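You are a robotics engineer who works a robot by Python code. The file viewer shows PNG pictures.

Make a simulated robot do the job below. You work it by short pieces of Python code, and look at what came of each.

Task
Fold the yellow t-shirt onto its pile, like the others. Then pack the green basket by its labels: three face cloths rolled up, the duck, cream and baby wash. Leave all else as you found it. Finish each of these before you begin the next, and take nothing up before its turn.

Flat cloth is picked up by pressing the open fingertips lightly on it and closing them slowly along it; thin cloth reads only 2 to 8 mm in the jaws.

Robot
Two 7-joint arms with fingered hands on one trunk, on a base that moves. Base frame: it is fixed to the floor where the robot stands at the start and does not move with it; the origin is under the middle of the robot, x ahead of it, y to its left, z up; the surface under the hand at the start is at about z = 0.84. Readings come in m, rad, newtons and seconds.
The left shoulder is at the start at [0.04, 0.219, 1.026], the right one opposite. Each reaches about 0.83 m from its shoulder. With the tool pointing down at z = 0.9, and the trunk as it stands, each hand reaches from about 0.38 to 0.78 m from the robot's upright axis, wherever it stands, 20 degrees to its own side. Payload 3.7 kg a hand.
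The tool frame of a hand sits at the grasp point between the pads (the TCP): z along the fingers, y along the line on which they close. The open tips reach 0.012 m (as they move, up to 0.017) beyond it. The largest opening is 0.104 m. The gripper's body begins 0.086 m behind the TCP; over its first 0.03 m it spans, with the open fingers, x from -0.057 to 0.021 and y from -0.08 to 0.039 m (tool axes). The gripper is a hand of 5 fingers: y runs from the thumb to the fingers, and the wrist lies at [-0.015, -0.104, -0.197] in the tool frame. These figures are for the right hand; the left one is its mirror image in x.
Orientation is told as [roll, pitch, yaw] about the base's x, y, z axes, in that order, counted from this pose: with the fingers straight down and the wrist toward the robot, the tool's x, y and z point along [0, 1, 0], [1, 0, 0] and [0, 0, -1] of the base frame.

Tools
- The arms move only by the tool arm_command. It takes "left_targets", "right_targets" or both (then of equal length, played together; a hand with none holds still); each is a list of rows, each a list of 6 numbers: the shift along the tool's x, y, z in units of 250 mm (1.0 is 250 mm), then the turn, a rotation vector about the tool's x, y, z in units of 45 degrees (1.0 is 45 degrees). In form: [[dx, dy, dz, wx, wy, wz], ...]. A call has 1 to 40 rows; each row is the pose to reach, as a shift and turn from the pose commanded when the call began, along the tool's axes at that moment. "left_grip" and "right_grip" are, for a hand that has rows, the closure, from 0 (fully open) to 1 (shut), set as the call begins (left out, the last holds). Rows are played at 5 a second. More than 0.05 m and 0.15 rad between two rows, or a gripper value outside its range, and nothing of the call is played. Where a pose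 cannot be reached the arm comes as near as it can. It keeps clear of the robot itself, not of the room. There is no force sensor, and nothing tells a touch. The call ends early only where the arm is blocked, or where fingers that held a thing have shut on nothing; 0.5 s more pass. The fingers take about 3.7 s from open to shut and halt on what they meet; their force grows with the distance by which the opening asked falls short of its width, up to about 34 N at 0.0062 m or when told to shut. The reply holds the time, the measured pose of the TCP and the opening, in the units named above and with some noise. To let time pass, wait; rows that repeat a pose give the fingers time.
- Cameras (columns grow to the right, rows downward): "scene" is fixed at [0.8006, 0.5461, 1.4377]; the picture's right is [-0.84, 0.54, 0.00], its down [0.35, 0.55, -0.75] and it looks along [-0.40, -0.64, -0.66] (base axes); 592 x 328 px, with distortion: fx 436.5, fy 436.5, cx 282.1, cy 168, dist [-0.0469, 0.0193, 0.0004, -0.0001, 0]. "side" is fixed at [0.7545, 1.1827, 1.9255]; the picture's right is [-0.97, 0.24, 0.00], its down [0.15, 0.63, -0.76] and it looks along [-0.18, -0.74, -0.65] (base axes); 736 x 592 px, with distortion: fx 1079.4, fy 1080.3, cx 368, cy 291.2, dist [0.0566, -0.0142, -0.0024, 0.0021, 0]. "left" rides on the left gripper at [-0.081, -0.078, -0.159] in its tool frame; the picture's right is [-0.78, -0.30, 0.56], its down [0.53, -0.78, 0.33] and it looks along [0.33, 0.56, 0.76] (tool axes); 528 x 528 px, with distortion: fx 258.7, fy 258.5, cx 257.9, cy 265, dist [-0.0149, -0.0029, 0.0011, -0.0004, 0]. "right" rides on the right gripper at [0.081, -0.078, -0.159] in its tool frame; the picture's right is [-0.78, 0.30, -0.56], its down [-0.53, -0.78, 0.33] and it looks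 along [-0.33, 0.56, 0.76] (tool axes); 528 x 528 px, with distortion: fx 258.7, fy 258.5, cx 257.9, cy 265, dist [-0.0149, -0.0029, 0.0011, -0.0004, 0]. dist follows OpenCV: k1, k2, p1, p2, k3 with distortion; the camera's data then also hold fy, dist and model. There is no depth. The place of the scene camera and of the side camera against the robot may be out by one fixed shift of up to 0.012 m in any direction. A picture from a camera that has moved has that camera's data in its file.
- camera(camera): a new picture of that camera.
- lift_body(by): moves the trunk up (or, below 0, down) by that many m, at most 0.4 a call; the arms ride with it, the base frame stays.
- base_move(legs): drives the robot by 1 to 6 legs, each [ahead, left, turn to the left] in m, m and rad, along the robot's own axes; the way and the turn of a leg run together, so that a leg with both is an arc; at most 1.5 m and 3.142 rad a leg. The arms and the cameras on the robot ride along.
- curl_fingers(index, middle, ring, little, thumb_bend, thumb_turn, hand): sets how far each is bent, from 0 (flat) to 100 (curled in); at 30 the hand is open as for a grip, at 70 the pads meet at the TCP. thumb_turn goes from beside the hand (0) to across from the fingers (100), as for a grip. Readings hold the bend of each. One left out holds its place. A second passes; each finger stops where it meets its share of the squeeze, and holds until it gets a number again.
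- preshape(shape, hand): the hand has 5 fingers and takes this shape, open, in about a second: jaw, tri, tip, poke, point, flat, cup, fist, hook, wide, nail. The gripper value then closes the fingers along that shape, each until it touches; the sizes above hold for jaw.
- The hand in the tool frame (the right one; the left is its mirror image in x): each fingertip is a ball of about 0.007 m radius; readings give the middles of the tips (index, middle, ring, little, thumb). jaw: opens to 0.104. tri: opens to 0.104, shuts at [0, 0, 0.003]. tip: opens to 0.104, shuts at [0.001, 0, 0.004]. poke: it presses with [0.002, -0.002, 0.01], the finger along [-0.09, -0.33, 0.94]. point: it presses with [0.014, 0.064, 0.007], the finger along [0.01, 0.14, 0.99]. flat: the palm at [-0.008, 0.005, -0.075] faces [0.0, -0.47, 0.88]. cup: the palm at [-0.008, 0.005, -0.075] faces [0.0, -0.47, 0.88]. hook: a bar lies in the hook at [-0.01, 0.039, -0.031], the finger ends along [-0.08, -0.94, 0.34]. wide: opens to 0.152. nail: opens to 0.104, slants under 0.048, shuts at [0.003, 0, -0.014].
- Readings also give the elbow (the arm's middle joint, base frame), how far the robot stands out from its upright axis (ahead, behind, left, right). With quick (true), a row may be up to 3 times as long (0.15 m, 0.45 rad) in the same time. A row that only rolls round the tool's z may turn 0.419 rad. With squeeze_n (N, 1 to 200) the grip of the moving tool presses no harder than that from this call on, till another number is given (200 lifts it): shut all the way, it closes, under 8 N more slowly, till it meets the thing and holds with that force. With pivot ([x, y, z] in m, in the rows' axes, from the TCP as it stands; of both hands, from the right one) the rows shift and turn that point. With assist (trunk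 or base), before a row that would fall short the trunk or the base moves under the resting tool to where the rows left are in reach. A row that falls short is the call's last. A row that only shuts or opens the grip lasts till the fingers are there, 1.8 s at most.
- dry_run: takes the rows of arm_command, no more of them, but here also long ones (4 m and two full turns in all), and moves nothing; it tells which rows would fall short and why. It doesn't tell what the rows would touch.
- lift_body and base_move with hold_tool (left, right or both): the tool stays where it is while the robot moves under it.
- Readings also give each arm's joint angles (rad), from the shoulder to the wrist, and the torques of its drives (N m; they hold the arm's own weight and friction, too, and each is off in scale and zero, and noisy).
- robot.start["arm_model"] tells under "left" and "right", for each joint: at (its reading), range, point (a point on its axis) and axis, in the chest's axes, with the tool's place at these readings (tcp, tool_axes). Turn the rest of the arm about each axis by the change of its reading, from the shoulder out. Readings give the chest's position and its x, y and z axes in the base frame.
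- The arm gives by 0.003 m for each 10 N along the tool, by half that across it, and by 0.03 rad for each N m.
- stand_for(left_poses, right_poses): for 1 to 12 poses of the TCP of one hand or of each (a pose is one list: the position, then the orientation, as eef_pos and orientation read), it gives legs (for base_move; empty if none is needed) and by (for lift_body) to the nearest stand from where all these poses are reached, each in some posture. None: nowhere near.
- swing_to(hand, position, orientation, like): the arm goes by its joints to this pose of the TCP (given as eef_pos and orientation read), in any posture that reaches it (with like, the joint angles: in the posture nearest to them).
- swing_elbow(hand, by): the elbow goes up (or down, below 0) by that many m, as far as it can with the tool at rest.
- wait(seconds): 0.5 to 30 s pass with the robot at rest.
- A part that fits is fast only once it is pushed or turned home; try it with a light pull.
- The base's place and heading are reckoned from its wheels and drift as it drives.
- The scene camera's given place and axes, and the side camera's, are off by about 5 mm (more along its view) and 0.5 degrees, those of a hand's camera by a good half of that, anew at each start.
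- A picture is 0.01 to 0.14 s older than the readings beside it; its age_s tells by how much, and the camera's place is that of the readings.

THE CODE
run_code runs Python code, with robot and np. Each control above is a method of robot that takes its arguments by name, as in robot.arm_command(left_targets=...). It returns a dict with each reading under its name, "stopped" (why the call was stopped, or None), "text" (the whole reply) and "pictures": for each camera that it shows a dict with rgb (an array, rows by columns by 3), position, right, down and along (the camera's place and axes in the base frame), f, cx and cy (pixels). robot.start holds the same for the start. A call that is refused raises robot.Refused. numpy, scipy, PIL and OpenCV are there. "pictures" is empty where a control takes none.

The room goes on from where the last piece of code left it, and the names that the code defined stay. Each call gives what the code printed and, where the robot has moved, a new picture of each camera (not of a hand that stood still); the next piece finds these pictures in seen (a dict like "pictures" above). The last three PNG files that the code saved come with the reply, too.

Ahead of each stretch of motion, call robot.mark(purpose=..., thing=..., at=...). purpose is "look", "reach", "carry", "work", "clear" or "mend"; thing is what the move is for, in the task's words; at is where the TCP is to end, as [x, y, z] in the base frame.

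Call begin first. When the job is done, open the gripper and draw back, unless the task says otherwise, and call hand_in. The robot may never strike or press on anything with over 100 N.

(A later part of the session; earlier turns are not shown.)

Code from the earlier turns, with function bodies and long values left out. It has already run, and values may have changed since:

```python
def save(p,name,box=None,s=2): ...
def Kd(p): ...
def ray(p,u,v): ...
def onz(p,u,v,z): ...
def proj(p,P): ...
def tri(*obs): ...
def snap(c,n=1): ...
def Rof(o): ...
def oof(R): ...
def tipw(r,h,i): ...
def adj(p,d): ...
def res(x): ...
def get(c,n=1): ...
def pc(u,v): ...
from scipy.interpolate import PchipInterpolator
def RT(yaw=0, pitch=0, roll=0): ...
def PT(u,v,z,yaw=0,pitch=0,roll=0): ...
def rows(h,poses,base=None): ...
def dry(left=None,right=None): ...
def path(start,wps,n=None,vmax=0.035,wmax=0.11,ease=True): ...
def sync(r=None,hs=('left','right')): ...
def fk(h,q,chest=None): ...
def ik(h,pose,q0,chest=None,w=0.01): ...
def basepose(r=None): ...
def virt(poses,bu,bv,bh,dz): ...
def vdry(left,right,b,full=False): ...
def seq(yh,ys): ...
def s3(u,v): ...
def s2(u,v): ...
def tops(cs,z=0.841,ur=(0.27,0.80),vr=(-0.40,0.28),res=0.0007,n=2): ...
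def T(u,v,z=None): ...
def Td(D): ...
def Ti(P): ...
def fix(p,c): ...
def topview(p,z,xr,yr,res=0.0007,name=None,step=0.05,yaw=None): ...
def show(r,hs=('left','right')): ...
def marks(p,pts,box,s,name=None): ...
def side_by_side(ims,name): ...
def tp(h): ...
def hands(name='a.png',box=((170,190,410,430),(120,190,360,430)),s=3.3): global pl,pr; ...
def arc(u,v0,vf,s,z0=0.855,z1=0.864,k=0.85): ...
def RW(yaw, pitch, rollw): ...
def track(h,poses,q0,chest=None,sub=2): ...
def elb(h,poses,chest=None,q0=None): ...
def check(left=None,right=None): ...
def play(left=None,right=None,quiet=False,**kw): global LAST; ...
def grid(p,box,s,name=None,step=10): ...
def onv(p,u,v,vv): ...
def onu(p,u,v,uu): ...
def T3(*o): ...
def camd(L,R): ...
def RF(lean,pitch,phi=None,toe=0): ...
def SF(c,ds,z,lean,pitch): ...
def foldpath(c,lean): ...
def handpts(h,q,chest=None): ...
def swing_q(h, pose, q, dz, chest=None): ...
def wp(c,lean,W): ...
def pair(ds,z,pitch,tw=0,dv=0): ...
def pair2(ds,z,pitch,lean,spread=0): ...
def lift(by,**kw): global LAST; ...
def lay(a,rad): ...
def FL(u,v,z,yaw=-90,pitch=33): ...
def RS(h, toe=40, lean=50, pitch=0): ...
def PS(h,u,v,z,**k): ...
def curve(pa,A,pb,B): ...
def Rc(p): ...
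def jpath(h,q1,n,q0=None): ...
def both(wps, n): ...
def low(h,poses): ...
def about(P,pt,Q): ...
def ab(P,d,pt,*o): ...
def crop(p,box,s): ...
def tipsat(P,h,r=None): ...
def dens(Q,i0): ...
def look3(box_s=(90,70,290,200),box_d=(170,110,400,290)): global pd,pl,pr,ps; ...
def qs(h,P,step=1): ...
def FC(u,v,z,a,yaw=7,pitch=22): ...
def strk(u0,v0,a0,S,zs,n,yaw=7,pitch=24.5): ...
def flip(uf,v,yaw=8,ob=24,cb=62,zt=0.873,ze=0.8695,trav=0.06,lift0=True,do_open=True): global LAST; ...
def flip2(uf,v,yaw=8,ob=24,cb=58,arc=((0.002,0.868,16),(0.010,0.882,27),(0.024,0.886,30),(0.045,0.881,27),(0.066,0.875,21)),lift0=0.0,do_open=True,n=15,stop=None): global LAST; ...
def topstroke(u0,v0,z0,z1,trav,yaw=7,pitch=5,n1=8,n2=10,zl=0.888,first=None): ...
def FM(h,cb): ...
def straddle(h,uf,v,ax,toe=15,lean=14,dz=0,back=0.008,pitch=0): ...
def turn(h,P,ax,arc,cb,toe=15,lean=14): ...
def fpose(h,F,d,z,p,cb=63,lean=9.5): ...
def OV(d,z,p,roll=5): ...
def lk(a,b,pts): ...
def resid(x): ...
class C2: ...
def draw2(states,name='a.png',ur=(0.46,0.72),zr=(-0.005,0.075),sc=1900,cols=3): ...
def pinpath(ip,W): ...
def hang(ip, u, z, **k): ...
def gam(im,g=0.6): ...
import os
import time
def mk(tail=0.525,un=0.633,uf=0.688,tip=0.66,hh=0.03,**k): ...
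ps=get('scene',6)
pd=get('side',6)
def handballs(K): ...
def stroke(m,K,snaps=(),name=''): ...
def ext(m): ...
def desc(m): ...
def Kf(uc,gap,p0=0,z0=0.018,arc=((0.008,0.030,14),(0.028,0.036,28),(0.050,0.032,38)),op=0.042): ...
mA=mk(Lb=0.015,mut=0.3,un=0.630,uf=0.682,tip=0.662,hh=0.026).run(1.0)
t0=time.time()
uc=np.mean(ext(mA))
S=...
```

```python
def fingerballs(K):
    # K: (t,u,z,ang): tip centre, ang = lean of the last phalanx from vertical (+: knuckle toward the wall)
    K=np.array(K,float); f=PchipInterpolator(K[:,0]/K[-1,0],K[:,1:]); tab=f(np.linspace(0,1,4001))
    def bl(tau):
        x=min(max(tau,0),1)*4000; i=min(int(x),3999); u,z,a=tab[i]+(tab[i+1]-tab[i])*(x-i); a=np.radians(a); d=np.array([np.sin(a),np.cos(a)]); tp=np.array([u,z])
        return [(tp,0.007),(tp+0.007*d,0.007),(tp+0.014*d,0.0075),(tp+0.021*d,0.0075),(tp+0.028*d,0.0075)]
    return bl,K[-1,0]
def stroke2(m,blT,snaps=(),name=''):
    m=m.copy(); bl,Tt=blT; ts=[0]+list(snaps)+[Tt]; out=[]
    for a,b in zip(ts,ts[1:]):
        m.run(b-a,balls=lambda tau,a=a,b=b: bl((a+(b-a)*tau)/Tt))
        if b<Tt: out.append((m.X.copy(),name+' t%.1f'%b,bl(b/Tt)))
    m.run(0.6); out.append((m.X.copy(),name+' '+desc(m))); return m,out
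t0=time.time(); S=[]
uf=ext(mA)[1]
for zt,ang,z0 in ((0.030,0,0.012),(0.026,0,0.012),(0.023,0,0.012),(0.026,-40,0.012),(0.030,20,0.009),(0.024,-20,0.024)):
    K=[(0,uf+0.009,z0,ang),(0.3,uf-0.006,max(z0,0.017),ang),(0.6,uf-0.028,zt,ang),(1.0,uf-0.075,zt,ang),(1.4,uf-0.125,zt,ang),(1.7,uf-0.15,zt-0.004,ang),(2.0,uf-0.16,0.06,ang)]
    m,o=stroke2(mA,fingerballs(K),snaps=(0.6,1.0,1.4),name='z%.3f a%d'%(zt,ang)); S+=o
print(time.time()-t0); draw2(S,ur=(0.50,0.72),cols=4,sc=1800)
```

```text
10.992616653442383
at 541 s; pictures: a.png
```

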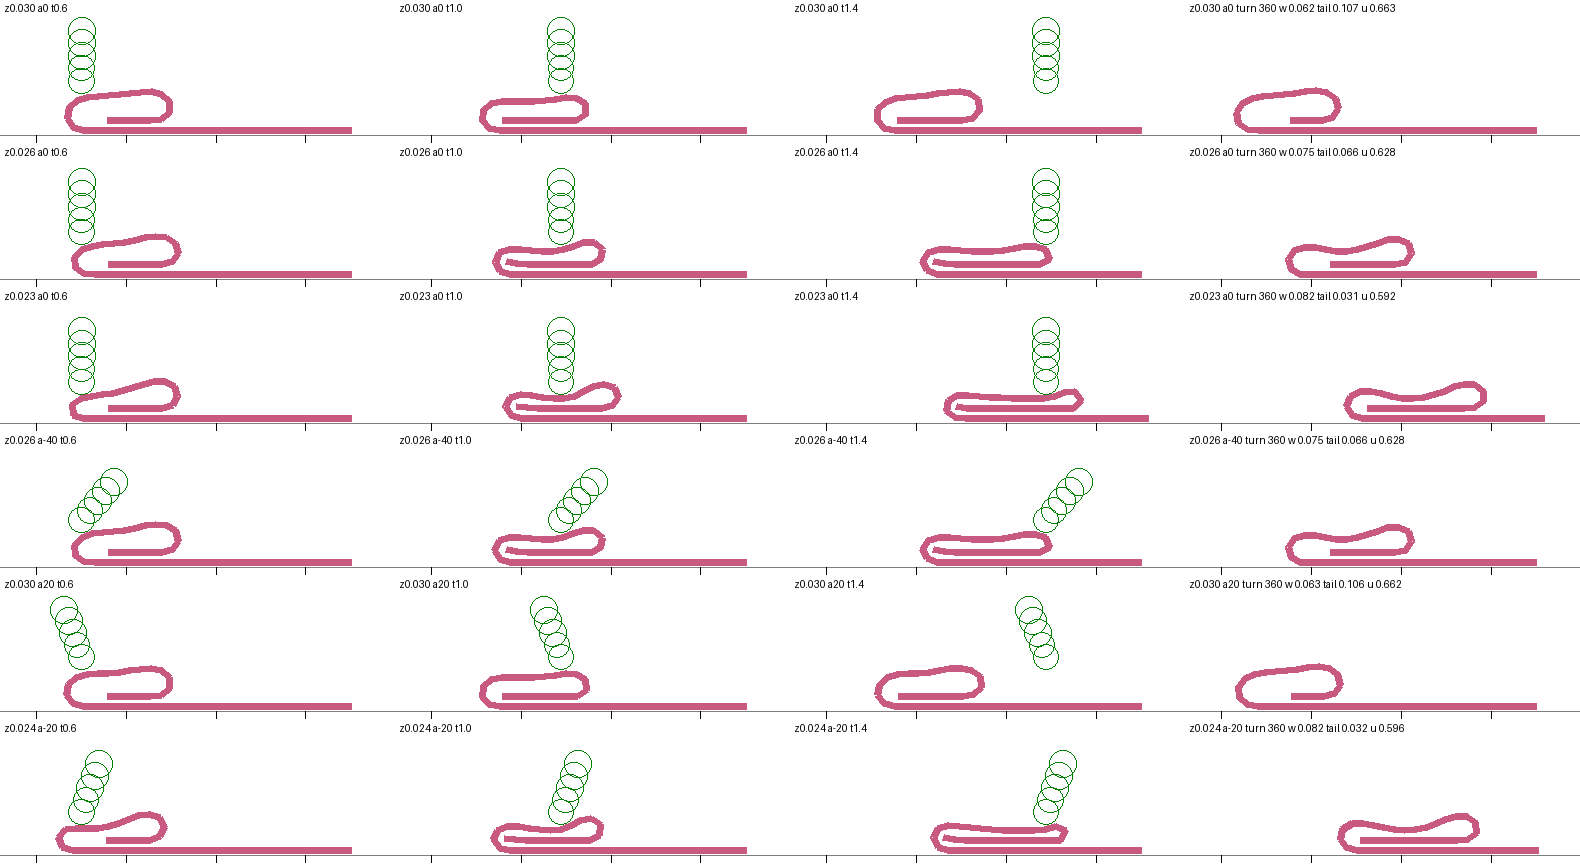

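```python
src='''
import numpy as np
from scipy.interpolate import PchipInterpolator
TH_=0.0055
def balltab(Ks,NT,al=20):
    # Ks: (B,k,6) t,u,z,pitch,yt,yf with shared t
    t=Ks[0,:,0]; f=PchipInterpolator(t,Ks[:,:,1:],axis=1); tab=f(np.linspace(t[0],t[-1],NT+1))
    a=np.radians(tab[...,2]); ey=np.exp(1j*a); ez=-1j*ey; P=tab[...,0]+1j*tab[...,1]; al=np.radians(al); o=[]
    for y,sg in ((tab[...,3],-1),(tab[...,4],1)):
        tp=P+y*ey+0.0035*ez; d=-ez*np.cos(al)+sg*ey*np.sin(al); o.append(np.stack([tp,tp+0.03*d],-1))
    return np.stack(o,2)   # B,NT+1,2 caps,2 ends
def sim(Z,ds,Lb,mut,muc,muf,Tt,caps=None,dt=4e-4,snaps=()):
    Z=Z.copy(); B,n=Z.shape; V=np.zeros_like(Z); N=int(Tt/dt); kb=(9.81*Lb**3/ds**2)[:,None]; t=TH_
    I,J=np.meshgrid(np.arange(n),np.arange(n-1),indexing='ij'); far=(J<I-3)|(J>I+2); out=[]; sn=[int(x/dt) for x in snaps]
    mutf=np.repeat(mut,n); Zf=Z.reshape(-1); Vf=V.reshape(-1); R=0.007+t/2
    for k in range(N):
        if caps is not None:
            x=(k+1)/N*(caps.shape[1]-1); i=min(int(x),caps.shape[1]-2); dC=caps[:,i+1]-caps[:,i]; C=caps[:,i]+dC*(x-i); dC=dC*((caps.shape[1]-1)/Tt)
        if k%30==0:
            M=(Z[:,:-1]+Z[:,1:])/2; D=np.abs(Z[:,:,None]-M[:,None]); pb,pi,pj=np.nonzero(far&(D<t+ds*0.5+0.0015)); fi=pb*n+pi; fj=pb*n+pj; mc=muc[pb]
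            if caps is not None:
                A=C[:,None,:,0]; E=C[:,None,:,1]-A; w=np.clip(((Z[:,:,None]-A)*E.conj()).real/0.0009,0,1); cb,ci,cc=np.nonzero(np.abs(Z[:,:,None]-A-w*E)<R+0.004); cf=cb*n+ci; mf=muf[cb]
        E=Z[:,1:]-Z[:,:-1]; l=np.abs(E); e=E/l
        F=-9.81j-12*V
        f=(1.5e6*(l-ds)+200*((V[:,1:]-V[:,:-1])*e.conj()).real)*e
        m=kb*np.angle(e[:,1:]*e[:,:-1].conj()); g=np.zeros((B,n-1)); g[:,1:]+=m; g[:,:-1]-=m; f+=g*1j*e/l
        F[:,:-1]+=f; F[:,1:]-=f; V+=dt*F
        if len(fi):
            a=Zf[fj]; Ej=Zf[fj+1]-a; d=Zf[fi]-a; w=np.clip((d*Ej.conj()).real/ds**2,0,1); d=d-w*Ej; dd=np.abs(d); c=np.nonzero(dd<t)[0]
            if len(c):
                i_,j_,w=fi[c],fj[c],w[c]; nr=d[c]/dd[c]; vr=(Vf[i_]-Vf[j_]*(1-w)-Vf[j_+1]*w)*nr.conj()
                Jn=np.maximum(2e5*(t-dd[c])-150*vr.real,0)*dt; lim=mc[c]*Jn; P=(Jn+1j*np.clip(-0.15*vr.imag,-lim,lim))*nr
                ix=np.concatenate([i_,j_,j_+1]); P=np.concatenate([P,-P*(1-w),-P*w]); Vf+=np.bincount(ix,P.real,B*n)+1j*np.bincount(ix,P.imag,B*n)
        if caps is not None and len(cf):
            A=C[cb,cc,0]; Ej=C[cb,cc,1]-A; d=Zf[cf]-A; w=np.clip((d*Ej.conj()).real/0.0009,0,1); d=d-w*Ej; dd=np.abs(d); c=np.nonzero(dd<R)[0]
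            if len(c):
                nr=d[c]/dd[c]; w=w[c]; vr=(Vf[cf[c]]-dC[cb[c],cc[c],0]*(1-w)-dC[cb[c],cc[c],1]*w)*nr.conj()
                Jn=np.maximum(5e5*(R-dd[c])-250*vr.real,0)*dt; lim=mf[c]*Jn; Vf[cf[c]]+=(Jn+1j*np.clip(-vr.imag,-lim,lim))*nr
        Jn=np.maximum((t/2-Zf.imag)/dt-Vf.imag,0); lim=mutf*Jn; Vf+=1j*Jn+np.clip(-Vf.real,-lim,lim)
        Z+=dt*V
        if k in sn: out.append((Z.copy(),C.copy() if caps is not None else None))
    return Z,out
def meas(Z):
    e=np.diff(Z,axis=1); tu=np.degrees(np.angle(e[:,1:]*e[:,:-1].conj())); hi=Z.imag>0.006
    a=np.where(hi,Z.real,9).min(1)-0.003; b=np.where(hi,Z.real,-9).max(1)+0.003
    return tu.sum(1),b-a,a-Z[:,0].real,(a+b)/2
def job(a):
    Z,ds,par,Ks,snaps=a
    caps=balltab(Ks,200); Z,o=sim(Z,ds,*par,Ks[0,-1,0],caps,snaps=snaps); Z,_=sim(Z,ds,*par,0.5); return Z,o
'''
open('bsim.py','w').write(src)
import importlib,sys
sys.path.insert(0,os.getcwd())
import bsim; importlib.reload(bsim)
def mkZ(n=41,**k):
    m=mk(**k); X=m.X; d=np.r_[0,np.cumsum(np.hypot(*np.diff(X,axis=0).T))]; sx=np.linspace(0,d[-1],n)
    return np.interp(sx,d,X[:,0])+1j*np.interp(sx,d,X[:,1]),d[-1]/(n-1)
Z0,ds_=mkZ(un=0.622,uf=0.678,tip=0.662,hh=0.026,tail=0.525)
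VAR=np.array([(0.014,0.25,0.6,1.0),(0.0155,0.35,0.8,1.0),(0.0165,0.25,0.5,0.8),(0.015,0.4,0.45,1.2)])
t0=time.time(); ZS,_=bsim.sim(np.tile(Z0,(4,1)),ds_,*VAR.T,1.2); print(time.time()-t0,np.round(bsim.meas(ZS),3),ZS[:,-1])
def zx(z): return np.c_[z.real,z.imag]
draw2([(zx(z),'') for z in ZS],ur=(0.50,0.72),cols=4,sc=1800)
t0=time.time(); Ks=np.tile(np.array(Kf(0.665,0.022,0,0.017))[None],(96,1,1)); Z,o=bsim.job((np.tile(ZS,(24,1)),ds_,np.tile(VAR,(24,1)).T,Ks,())); print(time.time()-t0,np.round(bsim.meas(Z[:4]),3))
```

```text
length 0.2753488090134141
0.2627294063568115 [[3.59882e+02 3.60296e+02 3.60374e+02 3.60247e+02]
 [6.70000e-02 6.60000e-02 6.50000e-02 6.70000e-02]
 [1.06000e-01 1.10000e-01 1.09000e-01 1.09000e-01]
 [6.64000e-01 6.68000e-01 6.66000e-01 6.67000e-01]] [0.66100656+0.00821109j 0.66136281+0.00820909j 0.66128411+0.00820976j
 0.66094181+0.008217j  ]
2.1656415462493896 [[1.80053e+02 1.79392e+02 3.56469e+02 2.25685e+02]
 [6.50000e-02 7.40000e-02 7.40000e-02 8.30000e-02]
 [1.45000e-01 1.31000e-01 1.03000e-01 1.01000e-01]
 [6.86000e-01 6.86000e-01 6.51000e-01 6.54000e-01]]
at 541 s; pictures: a.png
```

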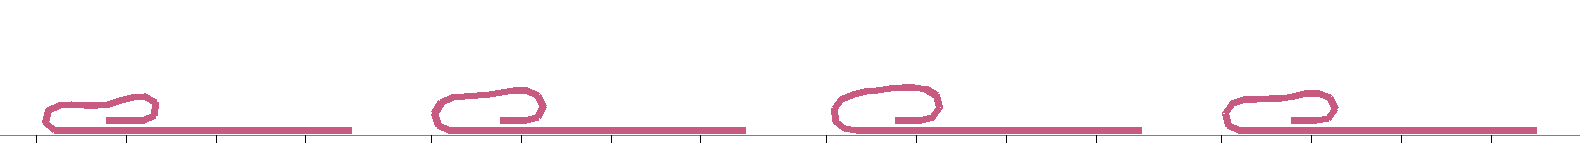

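```python
import multiprocessing as mp
rng=np.random.default_rng(1)
SEG=0.3
def buildK(x):
    W=np.array(x).reshape(-1,4).copy()
    W[:,2]=np.clip(W[:,2],-20,42); W[:,3]=np.clip(W[:,3],0.0135,0.05)
    a=np.radians(W[:,2]); zt=W[:,1]-W[:,3]*np.sin(a)-0.0035*np.cos(a); zf=W[:,1]+W[:,3]*np.sin(a)-0.0035*np.cos(a)
    W[:,1]+=np.maximum(0,np.maximum(0.0145-zt,0.011-zf))
    W=np.r_[[W[0]+[0,0.03,0,0]],W,[W[-1]+[0,0.035,0,0.003]]]
    return np.c_[np.arange(len(W))*SEG,W[:,:3],-W[:,3],W[:,3]]
def evalK(Ks,Zs,par,nrep=1,noise=1,snaps=()):
    nv=len(Zs); P=len(Ks); KK=np.repeat(np.array(Ks),nv*nrep,0).copy()
    du=rng.normal(0,0.002,nv*nrep)*noise; dz=rng.normal(0,0.0012,nv*nrep)*noise; du-=du.mean(); dz-=dz.mean()
    KK[:,:,1]+=np.tile(du,P)[:,None]; KK[:,:,2]+=np.tile(dz,P)[:,None]
    Z=np.tile(Zs,(P*nrep,1)); pa=np.tile(par,(P*nrep,1))
    if snaps or len(Z)<64: return bsim.job((Z,ds_,pa.T,KK,snaps))
    h=len(Z)//2
    with mp.get_context('fork').Pool(2) as pool: o=pool.map(bsim.job,[(Z[:h],ds_,pa[:h].T,KK[:h],()),(Z[h:],ds_,pa[h:].T,KK[h:],())])
    return np.r_[o[0][0],o[1][0]],[]
def score(Z):
    tu,w,tail,u=bsim.meas(Z); s_=np.minimum(tu,600)/360*1.5+(np.maximum(tail,0)+0.3*w)/(2*w+0.04)-4*np.maximum(w-0.05,0)
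    return np.nan_to_num(s_,nan=0)
class CEM:
    def __init__(s,x0,sig,Zs,par,build=None,sc=None): s.m=np.array(x0,float).ravel(); s.S=np.tile(sig,len(s.m)//len(sig)); s.C=np.eye(len(s.m)); s.Zs=Zs; s.par=par; s.b=build or buildK; s.sc=sc or score; s.best=[]
    def step(s,P=96,el=12,nrep=1):
        A=np.linalg.cholesky(s.C); y=rng.normal(size=(P,len(s.m)))@A.T; y[0]=0; X=s.m+y*s.S
        Z,_=evalK([s.b(x) for x in X],s.Zs,s.par,nrep); f=s.sc(Z).reshape(P,-1).mean(1); i=np.argsort(-f)[:el]; w=np.log(el+0.5)-np.log(np.arange(1,el+1)); w/=w.sum()
        s.C=0.8*s.C+0.2*(y[i].T*w)@y[i]+1e-4*np.eye(len(s.m)); s.m=w@X[i]; s.best.append((f[i[0]],X[i[0]])); return round(f[0],2),round(f[i].mean(),2),round(f[i[0]],2)
print(score(ZS))
x0=[(0.665,0.022,8,0.046),(0.645,0.022,10,0.035),(0.637,0.019,0,0.02),(0.63,0.024,15,0.016),(0.605,0.026,38,0.016),(0.575,0.028,22,0.035)]
o1=CEM(x0,(0.007,0.004,10,0.005),ZS,VAR)
t0=time.time()
while time.time()-t0<50: print(o1.step(),end=' ')
```

```text
[2.15345847 2.1867162  2.19939148 2.17129793]
Traceback (most recent call last):
  File "code223", line 34, in <module>
    while time.time()-t0<50: print(o1.step(),end=' ')
                                   ~~~~~~~^^
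  File "code223", line 28, in step
    Z,_=evalK([s.b(x) for x in X],s.Zs,s.par,nrep); f=s.sc(Z).reshape(P,-1).mean(1); i=np.argsort(-f)[:el]; w=np.log(el+0.5)-np.log(np.arange(1,el+1)); w/=w.sum()
        ~~~~~^^^^^^^^^^^^^^^^^^^^^^^^^^^^^^^^^^^^^
  File "code223", line 19, in evalK
    with mp.get_context('fork').Pool(2) as pool: o=pool.map(bsim.job,[(Z[:h],ds_,pa[:h].T,KK[:h],()),(Z[h:],ds_,pa[h:].T,KK[h:],())])
                                                   ~~~~~~~~^^^^^^^^^^^^^^^^^^^^^^^^^^^^^^^^^^^^^^^^^^^^^^^^^^^^^^^^^^^^^^^^^^^^^^^^^^
_pickle.PicklingError: Can't pickle <function job at 0x7f37c58befc0>: it's not the same object as bsim.job
at 541 s; pictures: none, as the robot has not moved
```

```python
print(sys.modules.get('bsim') is bsim)
sys.modules['bsim']=bsim
t0=time.time()
try:
    while time.time()-t0<45: print(o1.step(),end=' ')
except Exception as e: print('ERR',e)
```

```text
False
(np.float64(1.8), np.float64(2.19), np.float64(2.25)) (np.float64(2.02), np.float64(2.23), np.float64(2.3)) (np.float64(2.25), np.float64(2.34), np.float64(2.59)) (np.float64(2.34), np.float64(2.36), np.float64(2.5)) (np.float64(2.44), np.float64(2.45), np.float64(2.59)) (np.float64(2.52), np.float64(2.47), np.float64(2.55)) (np.float64(2.44), np.float64(2.43), np.float64(2.58)) (np.float64(2.56), np.float64(2.58), np.float64(2.71)) (np.float64(2.47), np.float64(2.51), np.float64(2.63)) (np.float64(2.6), np.float64(2.56), np.float64(2.62)) (np.float64(2.64), np.float64(2.57), np.float64(2.71)) (np.float64(2.55), np.float64(2.6), np.float64(2.7))
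at 541 s; pictures: none, as the robot has not moved
```

```python
def runc(o,secs,**k):
    t0=time.time()
    while time.time()-t0<secs: print('%.2f/%.2f/%.2f'%o.step(**k),end=' ')
    print()
def viewK(K,Zs,par,rows_=(0,2),name='a.png',ur=(0.50,0.72)):
    sn=[t-0.001 for t in K[1:-1,0]]; Z,o=evalK([K],Zs,par,noise=0,snaps=sn); S=[]
    print(K[1:-1,1:].round(4)); print(np.round(bsim.meas(Z),3))
    for i in rows_:
        for z,C in o: S.append((zx(z[i]),'',[((p.real,p.imag),0.007) for cp in C[i] for p in np.linspace(cp[0],cp[1],4)]))
        S.append((zx(Z[i]),'end'))
        while len(S)%4: S.append((np.array([[0.6,0],[0.6,0.001]]),''))
    draw2(S,ur=ur,cols=4,sc=1800,name=name); return Z
runc(o1,90); Z1=viewK(buildK(o1.m),ZS,VAR)
```

```text
Traceback (most recent call last):
  File "code225", line 14, in <module>
    runc(o1,90); Z1=viewK(buildK(o1.m),ZS,VAR)
    ~~~~^^^^^^^
  File "code225", line 4, in runc
    while time.time()-t0<secs: print('%.2f/%.2f/%.2f'%o.step(**k),end=' ')
                                                      ~~~~~~^^^^^
  File "code223", line 28, in step
    Z,_=evalK([s.b(x) for x in X],s.Zs,s.par,nrep); f=s.sc(Z).reshape(P,-1).mean(1); i=np.argsort(-f)[:el]; w=np.log(el+0.5)-np.log(np.arange(1,el+1)); w/=w.sum()
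        ~~~~~^^^^^^^^^^^^^^^^^^^^^^^^^^^^^^^^^^^^^
  File "code223", line 19, in evalK
    with mp.get_context('fork').Pool(2) as pool: o=pool.map(bsim.job,[(Z[:h],ds_,pa[:h].T,KK[:h],()),(Z[h:],ds_,pa[h:].T,KK[h:],())])
                                                   ~~~~~~~~^^^^^^^^^^^^^^^^^^^^^^^^^^^^^^^^^^^^^^^^^^^^^^^^^^^^^^^^^^^^^^^^^^^^^^^^^^
_pickle.PicklingError: Can't pickle <function job at 0x7f37c58befc0>: it's not the same object as bsim.job
at 541 s; pictures: none, as the robot has not moved
```

```python
def runc(o,secs,**k):
    import sys; sys.modules['bsim']=bsim
    t0=time.time()
    while time.time()-t0<secs: print('%.2f/%.2f/%.2f'%o.step(**k),end=' ')
    print()
runc(o1,90); Z1=viewK(buildK(o1.m),ZS,VAR)
```

```text
2.58/2.58/2.74 2.49/2.56/2.70 2.55/2.61/2.73 2.53/2.60/2.71 2.48/2.61/2.66 2.38/2.59/2.64 2.46/2.61/2.72 2.41/2.61/2.70 2.52/2.64/2.75 2.56/2.67/2.73 2.53/2.65/2.74 2.43/2.60/2.68 2.15/2.69/2.77 2.66/2.66/2.73 2.55/2.71/2.83 2.58/2.72/2.75 2.71/2.70/2.93 2.39/2.70/2.79 2.24/2.69/2.79 2.63/2.78/2.93 2.35/2.58/2.72 2.72/2.72/2.78 
[[ 6.49800e-01  2.82000e-02 -1.46322e+01 -3.82000e-02  3.82000e-02]
 [ 6.38700e-01  2.76000e-02  1.99746e+01 -2.87000e-02  2.87000e-02]
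 [ 6.28100e-01  1.81000e-02 -4.55500e-01 -1.55000e-02  1.55000e-02]
 [ 6.62900e-01  2.06000e-02 -1.44224e+01 -2.50000e-02  2.50000e-02]
 [ 6.00000e-01  3.77000e-02  4.20000e+01 -3.08000e-02  3.08000e-02]
 [ 5.63500e-01  3.19000e-02  3.69572e+01 -2.42000e-02  2.42000e-02]]
[[2.56133e+02 1.81244e+02 3.93917e+02 3.58975e+02]
 [4.20000e-02 5.50000e-02 4.80000e-02 4.70000e-02]
 [1.73000e-01 1.65000e-01 1.41000e-01 1.55000e-01]
 [7.16000e-01 7.16000e-01 6.98000e-01 7.03000e-01]]
at 541 s; pictures: a.png
```

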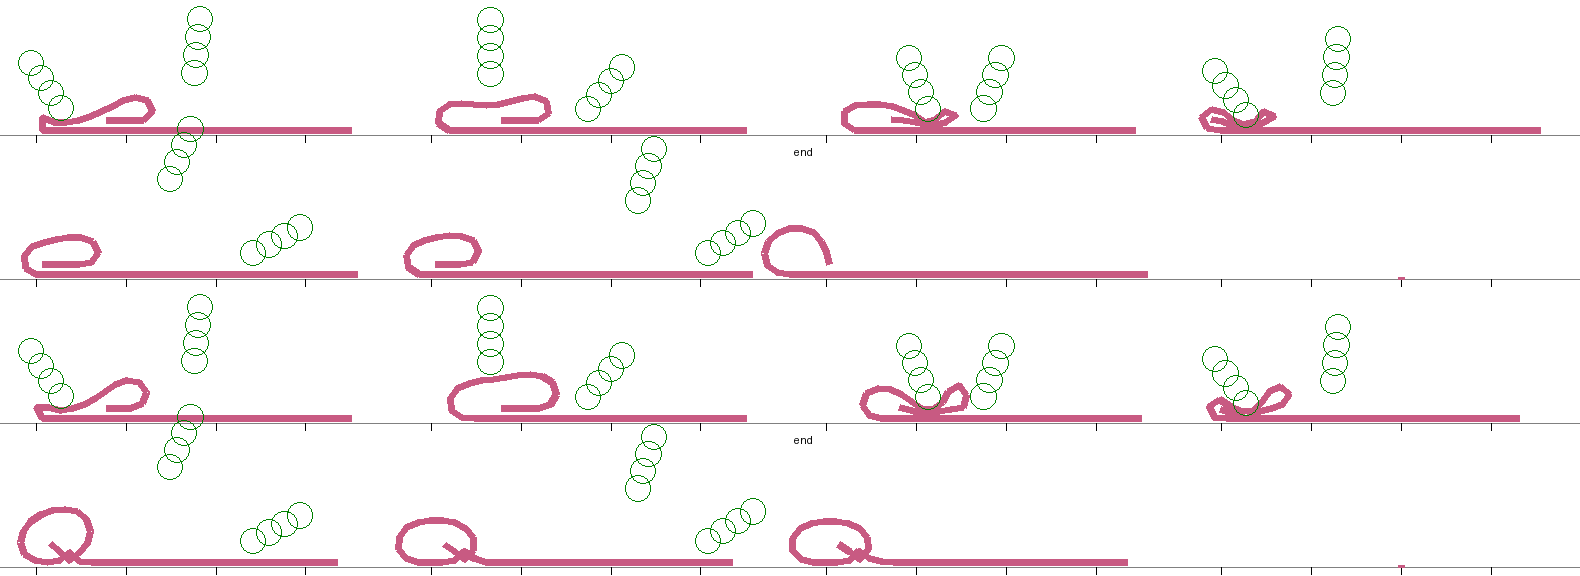

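```python
src2=src.replace("mutf=np.repeat(mut,n);","mutf=np.repeat(mut,n); pen=np.zeros(B);")
src2=src2.replace("i_,j_,w=fi[c],fj[c],w[c];","i_,j_,w=fi[c],fj[c],w[c]; (np.maximum.at(pen,pb[c],t-dd[c]) if k%8==0 else 0);")
src2=src2.replace("    return Z,out\n","    sim.pen=pen; return Z,out\n")
src2=src2.replace("Z,_=sim(Z,ds,*par,0.5); return Z,o","pen=sim.pen; Z,_=sim(Z,ds,*par,0.7); return Z,(o if snaps else pen)")
open('bsim.py','w').write(src2)
import types,sys
bsim=types.ModuleType('bsim'); exec(src2,bsim.__dict__); sys.modules['bsim']=bsim
def evalK(Ks,Zs,par,nrep=1,noise=1,snaps=()):
    global PEN
    import sys; sys.modules['bsim']=bsim
    nv=len(Zs); P=len(Ks); KK=np.repeat(np.array(Ks),nv*nrep,0).copy()
    du=rng.normal(0,0.002,nv*nrep)*noise; dz=rng.normal(0,0.001,nv*nrep)*noise; du-=du.mean(); dz-=dz.mean()
    KK[:,:,1]+=np.tile(du,P)[:,None]; KK[:,:,2]+=np.tile(dz,P)[:,None]
    Z=np.tile(Zs,(P*nrep,1)); pa=np.tile(par,(P*nrep,1))
    if snaps: return bsim.job((Z,ds_,pa.T,KK,snaps))
    h=len(Z)//2
    with mp.get_context('fork').Pool(2) as pool: o=pool.map(bsim.job,[(Z[:h],ds_,pa[:h].T,KK[:h],()),(Z[h:],ds_,pa[h:].T,KK[h:],())])
    PEN=np.r_[o[0][1],o[1][1]]
    return np.r_[o[0][0],o[1][0]],[]
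def wind(Z):
    # turns swept about the middle of the raised part
    hi=Z.imag>0.006; c=(Z*hi).sum(1)/np.maximum(hi.sum(1),1); d=Z-c[:,None]
    return np.degrees(np.angle(d[:,1:]*d[:,:-1].conj()).sum(1))
def score(Z):
    tu,w,tail,u=bsim.meas(Z); s_=np.minimum(tu,620)/180+0.5*np.minimum(wind(Z),620)/180-25*np.maximum(w-0.045,0)-600*np.maximum(PEN-0.0025,0)
    return np.nan_to_num(s_,nan=0)
x0=[(0.660,0.020,5,0.05),(0.635,0.024,14,0.038),(0.625,0.019,0,0.019),(0.615,0.024,18,0.017),(0.59,0.026,38,0.017),(0.56,0.028,25,0.03)]
o2=CEM(x0,(0.007,0.003,9,0.004),ZS,VAR,sc=score)
runc(o2,130); Z1=viewK(buildK(o2.m),ZS,VAR)
```

```text
1.99/2.68/2.75 2.54/2.77/2.83 2.82/2.84/2.87 2.82/2.88/2.93 2.91/2.93/3.01 2.95/2.96/3.00 3.02/3.01/3.04 3.01/3.02/3.05 2.99/3.01/3.12 3.01/3.05/3.11 3.03/3.06/3.11 3.10/3.09/3.13 3.08/3.08/3.11 3.13/3.13/3.17 3.13/3.16/3.37 3.14/3.10/3.14 3.15/3.14/3.21 3.15/3.15/3.18 3.04/3.15/3.18 3.16/3.14/3.18 3.14/3.16/3.19 3.15/3.15/3.18 3.11/3.17/3.19 3.17/3.18/3.20 3.19/3.16/3.19 3.15/3.17/3.20 3.17/3.18/3.21 3.07/3.16/3.18 3.17/3.18/3.20 3.03/3.18/3.23 
[[ 6.67300e-01  2.06000e-02 -7.09120e+00 -5.00000e-02  5.00000e-02]
 [ 5.82700e-01  2.01000e-02 -4.37200e+00 -4.21000e-02  4.21000e-02]
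 [ 6.11000e-01  2.77000e-02  2.33592e+01 -2.53000e-02  2.53000e-02]
 [ 6.07100e-01  3.47000e-02 -2.36740e+00 -2.44000e-02  2.44000e-02]
 [ 5.91400e-01  2.69000e-02  8.77970e+00 -1.35000e-02  1.35000e-02]
 [ 5.76100e-01  2.75000e-02 -9.39190e+00 -3.19000e-02  3.19000e-02]]
[[3.60453e+02 3.60305e+02 3.60455e+02 3.59091e+02]
 [5.20000e-02 4.70000e-02 5.00000e-02 4.60000e-02]
 [1.40000e-01 1.48000e-01 1.38000e-01 1.56000e-01]
 [6.33000e-01 6.31000e-01 6.30000e-01 6.27000e-01]]
at 541 s; pictures: a.png
```

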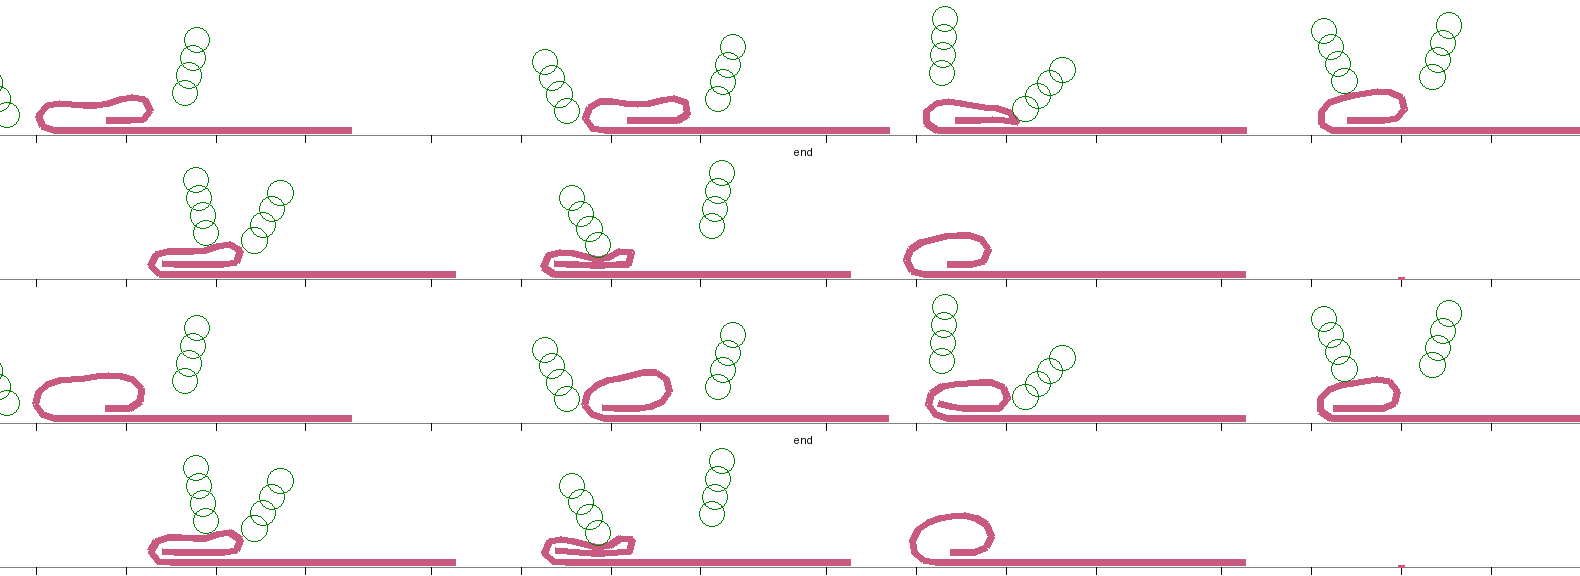

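```python
def TF(tu,tz,fu,fz):
    d=complex(fu-tu,fz-tz); a=np.angle(d); g=abs(d)/2; P=complex(tu+fu,tz+fz)/2-0.0035*(-1j*np.exp(1j*a)); return (P.real,P.imag,np.degrees(a),g)
def buildK(x):
    W=np.array(x).reshape(-1,4).copy()
    W[:,2]=np.clip(W[:,2],-20,42); W[:,3]=np.clip(W[:,3],0.0135,0.055)
    a=np.radians(W[:,2]); zt=W[:,1]-W[:,3]*np.sin(a)-0.0035*np.cos(a); zf=W[:,1]+W[:,3]*np.sin(a)-0.0035*np.cos(a)
    W[:,1]+=np.maximum(0,np.maximum(0.0135-zt,0.0085-zf))
    W=np.r_[[W[0]+[0,0.03,0,0]],W,[W[-1]+[0,0.035,0,0.003]]]
    return np.c_[np.arange(len(W))*SEG,W[:,:3],-W[:,3],W[:,3]]
def pinkflip(tu,g=0.037,zt=0.0315,trav=0.06,ze=0.026,f0=0.712):
    fu=tu+g; o=[TF(tu,0.0135,f0,0.009),TF(tu,0.0135,fu,0.009)]
    for d,z in ((0.003,0.0235),(0.015,zt),(0.036,zt-0.001),(trav,ze)): o.append(TF(fu-d-np.sqrt(g*g-(z-0.015)**2),0.015,fu-d,z))
    return o
SEG=0.35
Ks=[buildK(pinkflip(tu,g,zt,trav,ze)) for tu in (0.625,0.61) for g in (0.037,0.045,0.052) for zt,ze in ((0.0315,0.026),(0.04,0.034)) for trav in (0.06,0.09)]
Z,_=evalK(Ks,ZS,VAR,noise=0); tu_,w_,ta_,u_=bsim.meas(Z)
for i in range(len(Ks)): print(i,tu_[4*i:4*i+4].round(),w_[4*i:4*i+4].round(3),ta_[4*i:4*i+4].round(3),PEN[4*i:4*i+4].max().round(4))
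Z1=viewK(Ks[0],ZS,VAR); Z1=viewK(Ks[17],ZS,VAR,name='b.png')
```

```text
0 [360. 308. 360. 180.] [0.062 0.073 0.07  0.091] [0.121 0.113 0.096 0.094] 0.0013
1 [361. 360. 360. 360.] [0.06  0.071 0.07  0.086] [0.128 0.078 0.075 0.07 ] 0.0013
2 [180. 182. 359. 186.] [0.055 0.053 0.076 0.05 ] [0.166 0.168 0.1   0.175] 0.0013
3 [180. 182. 361. 186.] [0.055 0.053 0.077 0.05 ] [0.166 0.168 0.093 0.175] 0.0013
4 [360. 360. 360. 361.] [0.055 0.057 0.058 0.067] [0.131 0.121 0.114 0.112] 0.0006
5 [361. 360. 360. 360.] [0.054 0.06  0.062 0.066] [0.138 0.111 0.102 0.1  ] 0.0009
6 [180. 182. 181. 180.] [0.054 0.054 0.057 0.055] [0.167 0.167 0.159 0.166] 0.0006
7 [180. 182. 181. 180.] [0.054 0.054 0.057 0.055] [0.167 0.167 0.159 0.166] 0.0006
8 [360. 360. 360. 360.] [0.053 0.057 0.058 0.055] [0.132 0.121 0.118 0.123] 0.0005
9 [360. 360. 360. 360.] [0.052 0.061 0.059 0.061] [0.144 0.11  0.117 0.109] 0.0008
10 [180. 180. 182. 180.] [0.055 0.06  0.057 0.053] [0.166 0.154 0.159 0.167] 0.0005
11 [180. 180. 182. 180.] [0.055 0.06  0.057 0.053] [0.166 0.154 0.159 0.167] 0.0005
12 [360. 358. 362. 180.] [0.063 0.073 0.074 0.089] [0.119 0.107 0.097 0.097] 0.0013
13 [360. 360. 360. 360.] [0.063 0.073 0.079 0.086] [0.117 0.08  0.07  0.07 ] 0.0011
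14 [180. 180. 183. 181.] [0.051 0.058 0.057 0.052] [0.173 0.158 0.161 0.17 ] 0.001
15 [180. 180. 189. 181.] [0.051 0.058 0.054 0.052] [0.173 0.159 0.167 0.17 ] 0.001
16 [360. 360. 360. 361.] [0.054 0.057 0.058 0.067] [0.131 0.121 0.114 0.113] 0.001
17 [360. 360. 360. 360.] [0.053 0.059 0.061 0.066] [0.136 0.114 0.105 0.1  ] 0.001
18 [180. 182. 190. 180.] [0.055 0.053 0.053 0.053] [0.166 0.168 0.168 0.168] 0.001
19 [180. 182. 190. 180.] [0.055 0.053 0.053 0.053] [0.166 0.168 0.168 0.168] 0.001
20 [360. 360. 360. 360.] [0.054 0.054 0.056 0.056] [0.132 0.127 0.122 0.122] 0.0005
21 [361. 361. 360. 360.] [0.053 0.052 0.058 0.061] [0.142 0.141 0.12  0.108] 0.0008
22 [180. 182. 181. 180.] [0.056 0.053 0.057 0.057] [0.164 0.168 0.159 0.161] 0.0005
23 [180. 182. 181. 180.] [0.056 0.053 0.057 0.057] [0.164 0.168 0.159 0.161] 0.0005
[[ 6.68700e-01  1.47000e-02 -2.96090e+00 -4.36000e-02  4.36000e-02]
 [ 6.43900e-01  1.47000e-02 -6.93430e+00 -1.86000e-02  1.86000e-02]
 [ 6.40200e-01  2.27000e-02  1.32812e+01 -1.85000e-02  1.85000e-02]
 [ 6.28900e-01  2.64000e-02  2.64839e+01 -1.85000e-02  1.85000e-02]
 [ 6.07700e-01  2.59000e-02  2.47664e+01 -1.85000e-02  1.85000e-02]
 [ 5.83300e-01  2.38000e-02  1.72953e+01 -1.85000e-02  1.85000e-02]]
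[[3.60147e+02 3.08423e+02 3.60250e+02 1.80110e+02]
 [6.20000e-02 7.30000e-02 7.00000e-02 9.10000e-02]
 [1.21000e-01 1.13000e-01 9.60000e-02 9.40000e-02]
 [6.36000e-01 6.27000e-01 6.18000e-01 6.17000e-01]]
[[ 6.61200e-01  1.47000e-02 -2.52610e+00 -5.10000e-02  5.10000e-02]
 [ 6.32800e-01  1.47000e-02 -5.71060e+00 -2.26000e-02  2.26000e-02]
 [ 6.29200e-01  2.27000e-02  1.08879e+01 -2.25000e-02  2.25000e-02]
 [ 6.17800e-01  2.65000e-02  2.15102e+01 -2.25000e-02  2.25000e-02]
 [ 5.96700e-01  2.60000e-02  2.01479e+01 -2.25000e-02  2.25000e-02]
 [ 5.42300e-01  2.39000e-02  1.41490e+01 -2.25000e-02  2.25000e-02]]
[[3.60420e+02 3.59859e+02 3.59799e+02 3.59821e+02]
 [5.30000e-02 5.90000e-02 6.10000e-02 6.60000e-02]
 [1.36000e-01 1.14000e-01 1.05000e-01 1.00000e-01]
 [6.38000e-01 6.12000e-01 6.11000e-01 6.03000e-01]]
at 541 s; pictures: a.png, b.png
```

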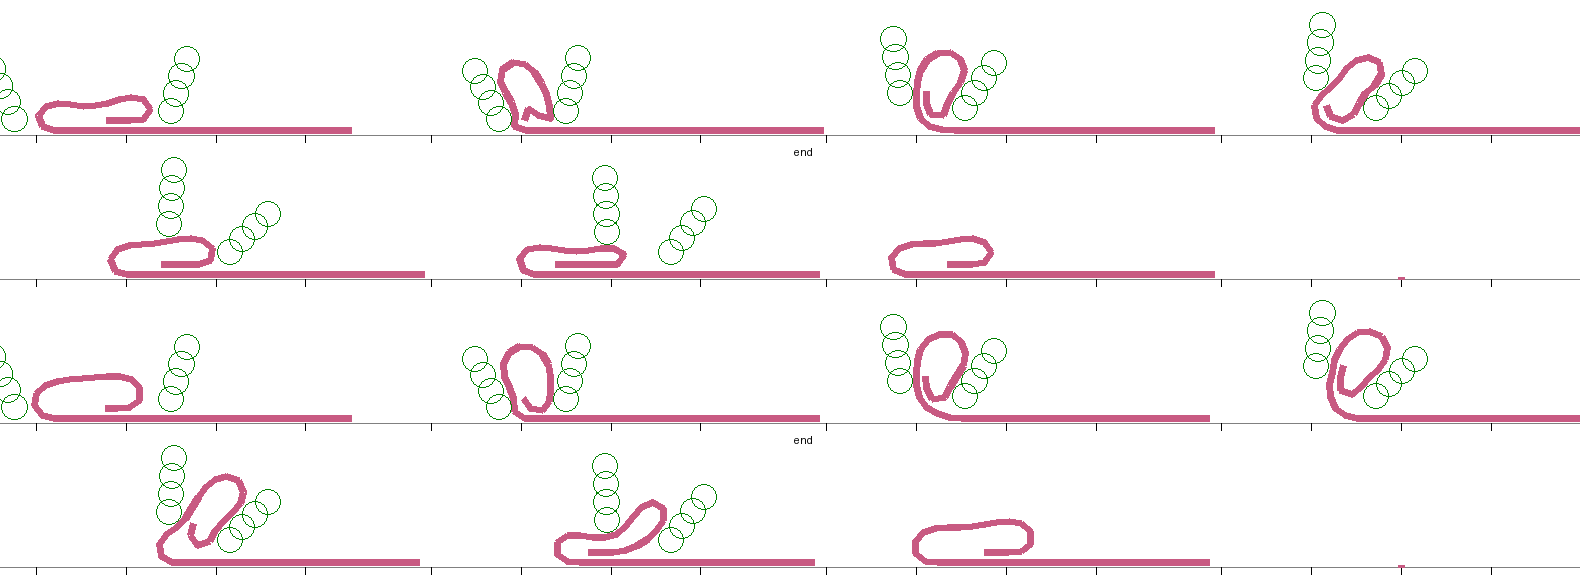

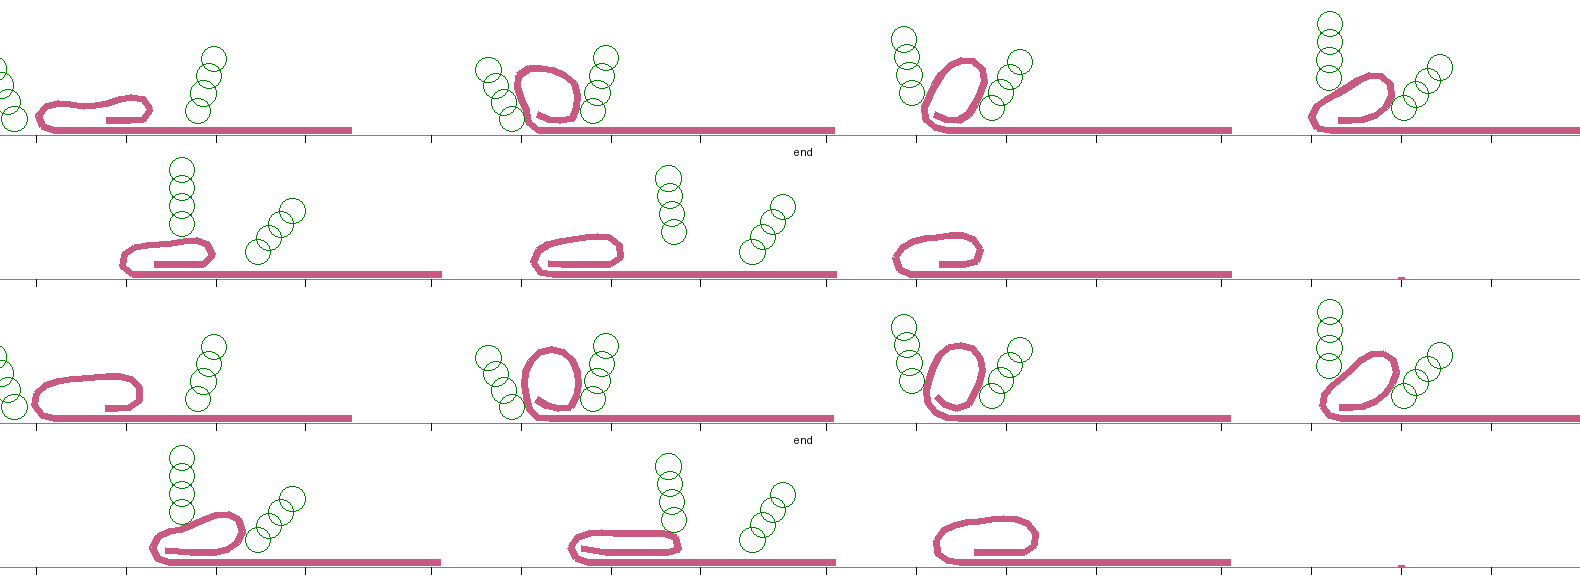

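```python
def spiral(turn,r0,Ltot=0.27535,n=41,u0=0.63):
    th_=np.radians(np.linspace(turn,0,400)); r_=r0+0.0057*(np.radians(turn)-th_)/(2*np.pi); Rr=r_[-1]
    z=u0+1j*(Rr+0.00275)+r_*np.exp(1j*(th_-np.pi/2)); z=np.r_[z,z[-1]-0.3]
    d=np.r_[0,np.cumsum(abs(np.diff(z)))]; sx=np.linspace(0,Ltot,n); return (np.interp(sx,d,z.real)+1j*np.interp(sx,d,z.imag))[::-1]
S=[]
cases=[(tu,r0) for r0 in (0.011,0.015,0.019) for tu in (480,540,600,660)]
Zi=np.repeat(np.array([spiral(*c_) for c_ in cases]),4,0); Z,_=bsim.sim(Zi,ds_,*np.tile(VAR,(len(cases),1)).T,2.0); tu_,w_,ta_,u_=bsim.meas(Z)
for i,c_ in enumerate(cases): print(c_,tu_[4*i:4*i+4].round(),w_[4*i:4*i+4].round(3),ta_[4*i:4*i+4].round(3)); S.append((zx(Z[4*i+1]),str(c_)))
draw2(S,ur=(0.50,0.72),cols=4,sc=1800)
```

```text
(480, 0.011) [180. 190. 197. 186.] [0.051 0.05  0.049 0.05 ] [0.174 0.175 0.175 0.175]
(540, 0.011) [180. 182. 190. 180.] [0.053 0.053 0.053 0.054] [0.168 0.168 0.168 0.167]
(600, 0.011) [359. 180. 191. 256.] [0.052 0.056 0.056 0.048] [0.149 0.163 0.161 0.162]
(660, 0.011) [360. 360. 356. 360.] [0.057 0.054 0.053 0.055] [0.129 0.137 0.142 0.135]
(480, 0.015) [267. 180. 180. 181.] [0.056 0.063 0.063 0.065] [0.149 0.149 0.149 0.143]
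(540, 0.015) [360. 360. 356. 361.] [0.062 0.062 0.06  0.063] [0.121 0.124 0.129 0.121]
(600, 0.015) [552. 567. 360. 568.] [0.062 0.062 0.063 0.062] [0.051 0.055 0.102 0.057]
(660, 0.015) [541. 559. 526. 556.] [0.067 0.066 0.066 0.066] [0.026 0.038 0.055 0.039]
(480, 0.019) [360. 360. 361. 360.] [0.072 0.073 0.07  0.073] [0.074 0.096 0.101 0.092]
(540, 0.019) [360. 360. 360. 360.] [0.076 0.075 0.074 0.076] [0.058 0.076 0.079 0.073]
(600, 0.019) [541. 541. 548. 541.] [0.076 0.075 0.075 0.075] [-0.004 -0.003 -0.    -0.003]
(660, 0.019) [549. 551. 549. 550.] [0.081 0.08  0.079 0.081] [-0.035 -0.033 -0.034 -0.034]
at 541 s; pictures: a.png
```

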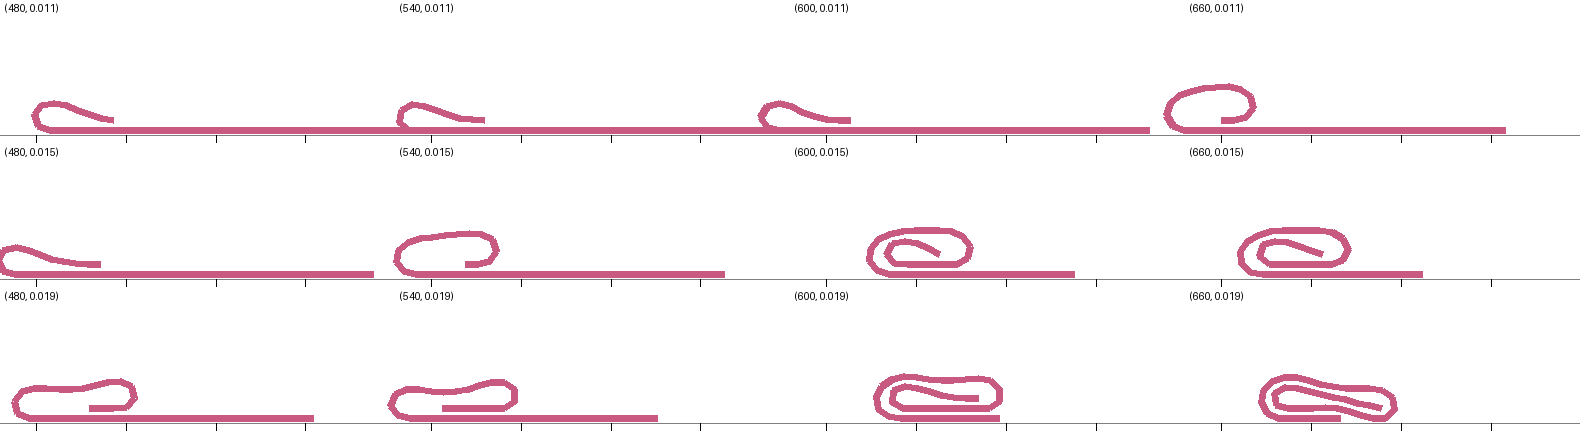

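```python
src3=src2.replace("pen=sim.pen; Z,_=sim(Z,ds,*par,0.7); return Z,(o if snaps else pen)","pen=sim.pen; Z,_=sim(Z,ds,*par,0.9); return Z,(o if snaps else np.c_[pen,np.array([hook(z) for z,_ in o]).T])").replace("caps,snaps=snaps)","caps,snaps=snaps or [t-0.001 for t in Ks[0,1:,0]])")
src3+='''
def hook(Z):
    # length of cloth wound past 430 degrees (in segments), softly
    e=np.diff(Z,axis=1); a=np.cumsum(np.degrees(np.angle(e[:,1:]*e[:,:-1].conj())),1)
    return np.clip((a-370)/130,0,1).sum(1)
'''
bsim=types.ModuleType('bsim'); exec(src3,bsim.__dict__); sys.modules['bsim']=bsim
def score(Z):
    tu,w,tail,u=bsim.meas(Z); hk=np.minimum(PEN[:,1:],7)
    s_=0.25*hk[:,-4:].mean(1)+0.3*np.minimum(bsim.hook(Z),6)+np.minimum(tu,400)/360-25*np.maximum(w-0.06,0)-600*np.maximum(PEN[:,0]-0.0028,0)
    return np.nan_to_num(s_,nan=0)
x0=[TF(0.682,0.026,0.725,0.02),TF(0.645,0.025,0.70,0.009),TF(0.643,0.021,0.672,0.010),TF(0.638,0.026,0.668,0.034),TF(0.612,0.024,0.638,0.040),TF(0.59,0.018,0.613,0.038),TF(0.55,0.017,0.60,0.036)]
Z1=viewK(buildK(x0),ZS,VAR,name='b.png')
o3=CEM(x0,(0.006,0.003,8,0.003),ZS,VAR,build=buildK,sc=score)
runc(o3,120); Z1=viewK(buildK(o3.m),ZS,VAR)
```

```text
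[[ 7.04000e-01  2.65000e-02 -7.94350e+00 -2.17000e-02  2.17000e-02]
 [ 6.73500e-01  2.04000e-02 -1.62202e+01 -2.86000e-02  2.86000e-02]
 [ 6.58700e-01  1.88000e-02 -2.00000e+01 -1.55000e-02  1.55000e-02]
 [ 6.52100e-01  3.34000e-02  1.49314e+01 -1.55000e-02  1.55000e-02]
 [ 6.23200e-01  3.50000e-02  3.16075e+01 -1.53000e-02  1.53000e-02]
 [ 5.99200e-01  3.06000e-02  4.10091e+01 -1.52000e-02  1.52000e-02]
 [ 5.73800e-01  2.98000e-02  2.08068e+01 -2.67000e-02  2.67000e-02]]
[[3.60177e+02 3.59865e+02 3.60058e+02 3.59870e+02]
 [7.60000e-02 8.20000e-02 9.30000e-02 8.20000e-02]
 [7.10000e-02 3.90000e-02 2.40000e-02 3.80000e-02]
 [6.10000e-01 5.93000e-01 5.83000e-01 5.91000e-01]]
-0.28/0.79/1.16 0.85/1.10/1.68 1.67/1.62/2.02 1.28/1.78/2.96 2.12/2.42/2.93 3.14/2.70/3.32 2.52/3.12/3.48 1.73/3.23/3.81 3.78/3.84/4.09 3.94/3.95/4.13 4.02/4.02/4.15 4.11/4.03/4.11 4.05/4.05/4.21 4.25/4.11/4.25 4.19/4.21/4.29 4.22/4.25/4.33 3.44/4.34/4.41 
[[ 7.23600e-01  1.88000e-02 -1.19764e+01 -1.52000e-02  1.52000e-02]
 [ 6.59200e-01  2.32000e-02 -1.71431e+01 -3.21000e-02  3.21000e-02]
 [ 6.64500e-01  1.67000e-02 -2.00000e+01 -1.44000e-02  1.44000e-02]
 [ 6.73500e-01  3.04000e-02 -2.00000e+01 -1.35000e-02  1.35000e-02]
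 [ 5.88900e-01  3.48000e-02  1.70611e+01 -1.35000e-02  1.35000e-02]
 [ 5.92400e-01  3.23000e-02  1.11836e+01 -1.35000e-02  1.35000e-02]
 [ 5.49100e-01  2.63000e-02  2.89681e+01 -2.01000e-02  2.01000e-02]]
[[5.40451e+02 5.52582e+02 5.62048e+02 5.42910e+02]
 [6.60000e-02 6.50000e-02 6.40000e-02 6.80000e-02]
 [3.00000e-02 3.50000e-02 3.80000e-02 2.40000e-02]
 [5.94000e-01 5.98000e-01 6.00000e-01 5.89000e-01]]
at 541 s; pictures: b.png, a.png
```

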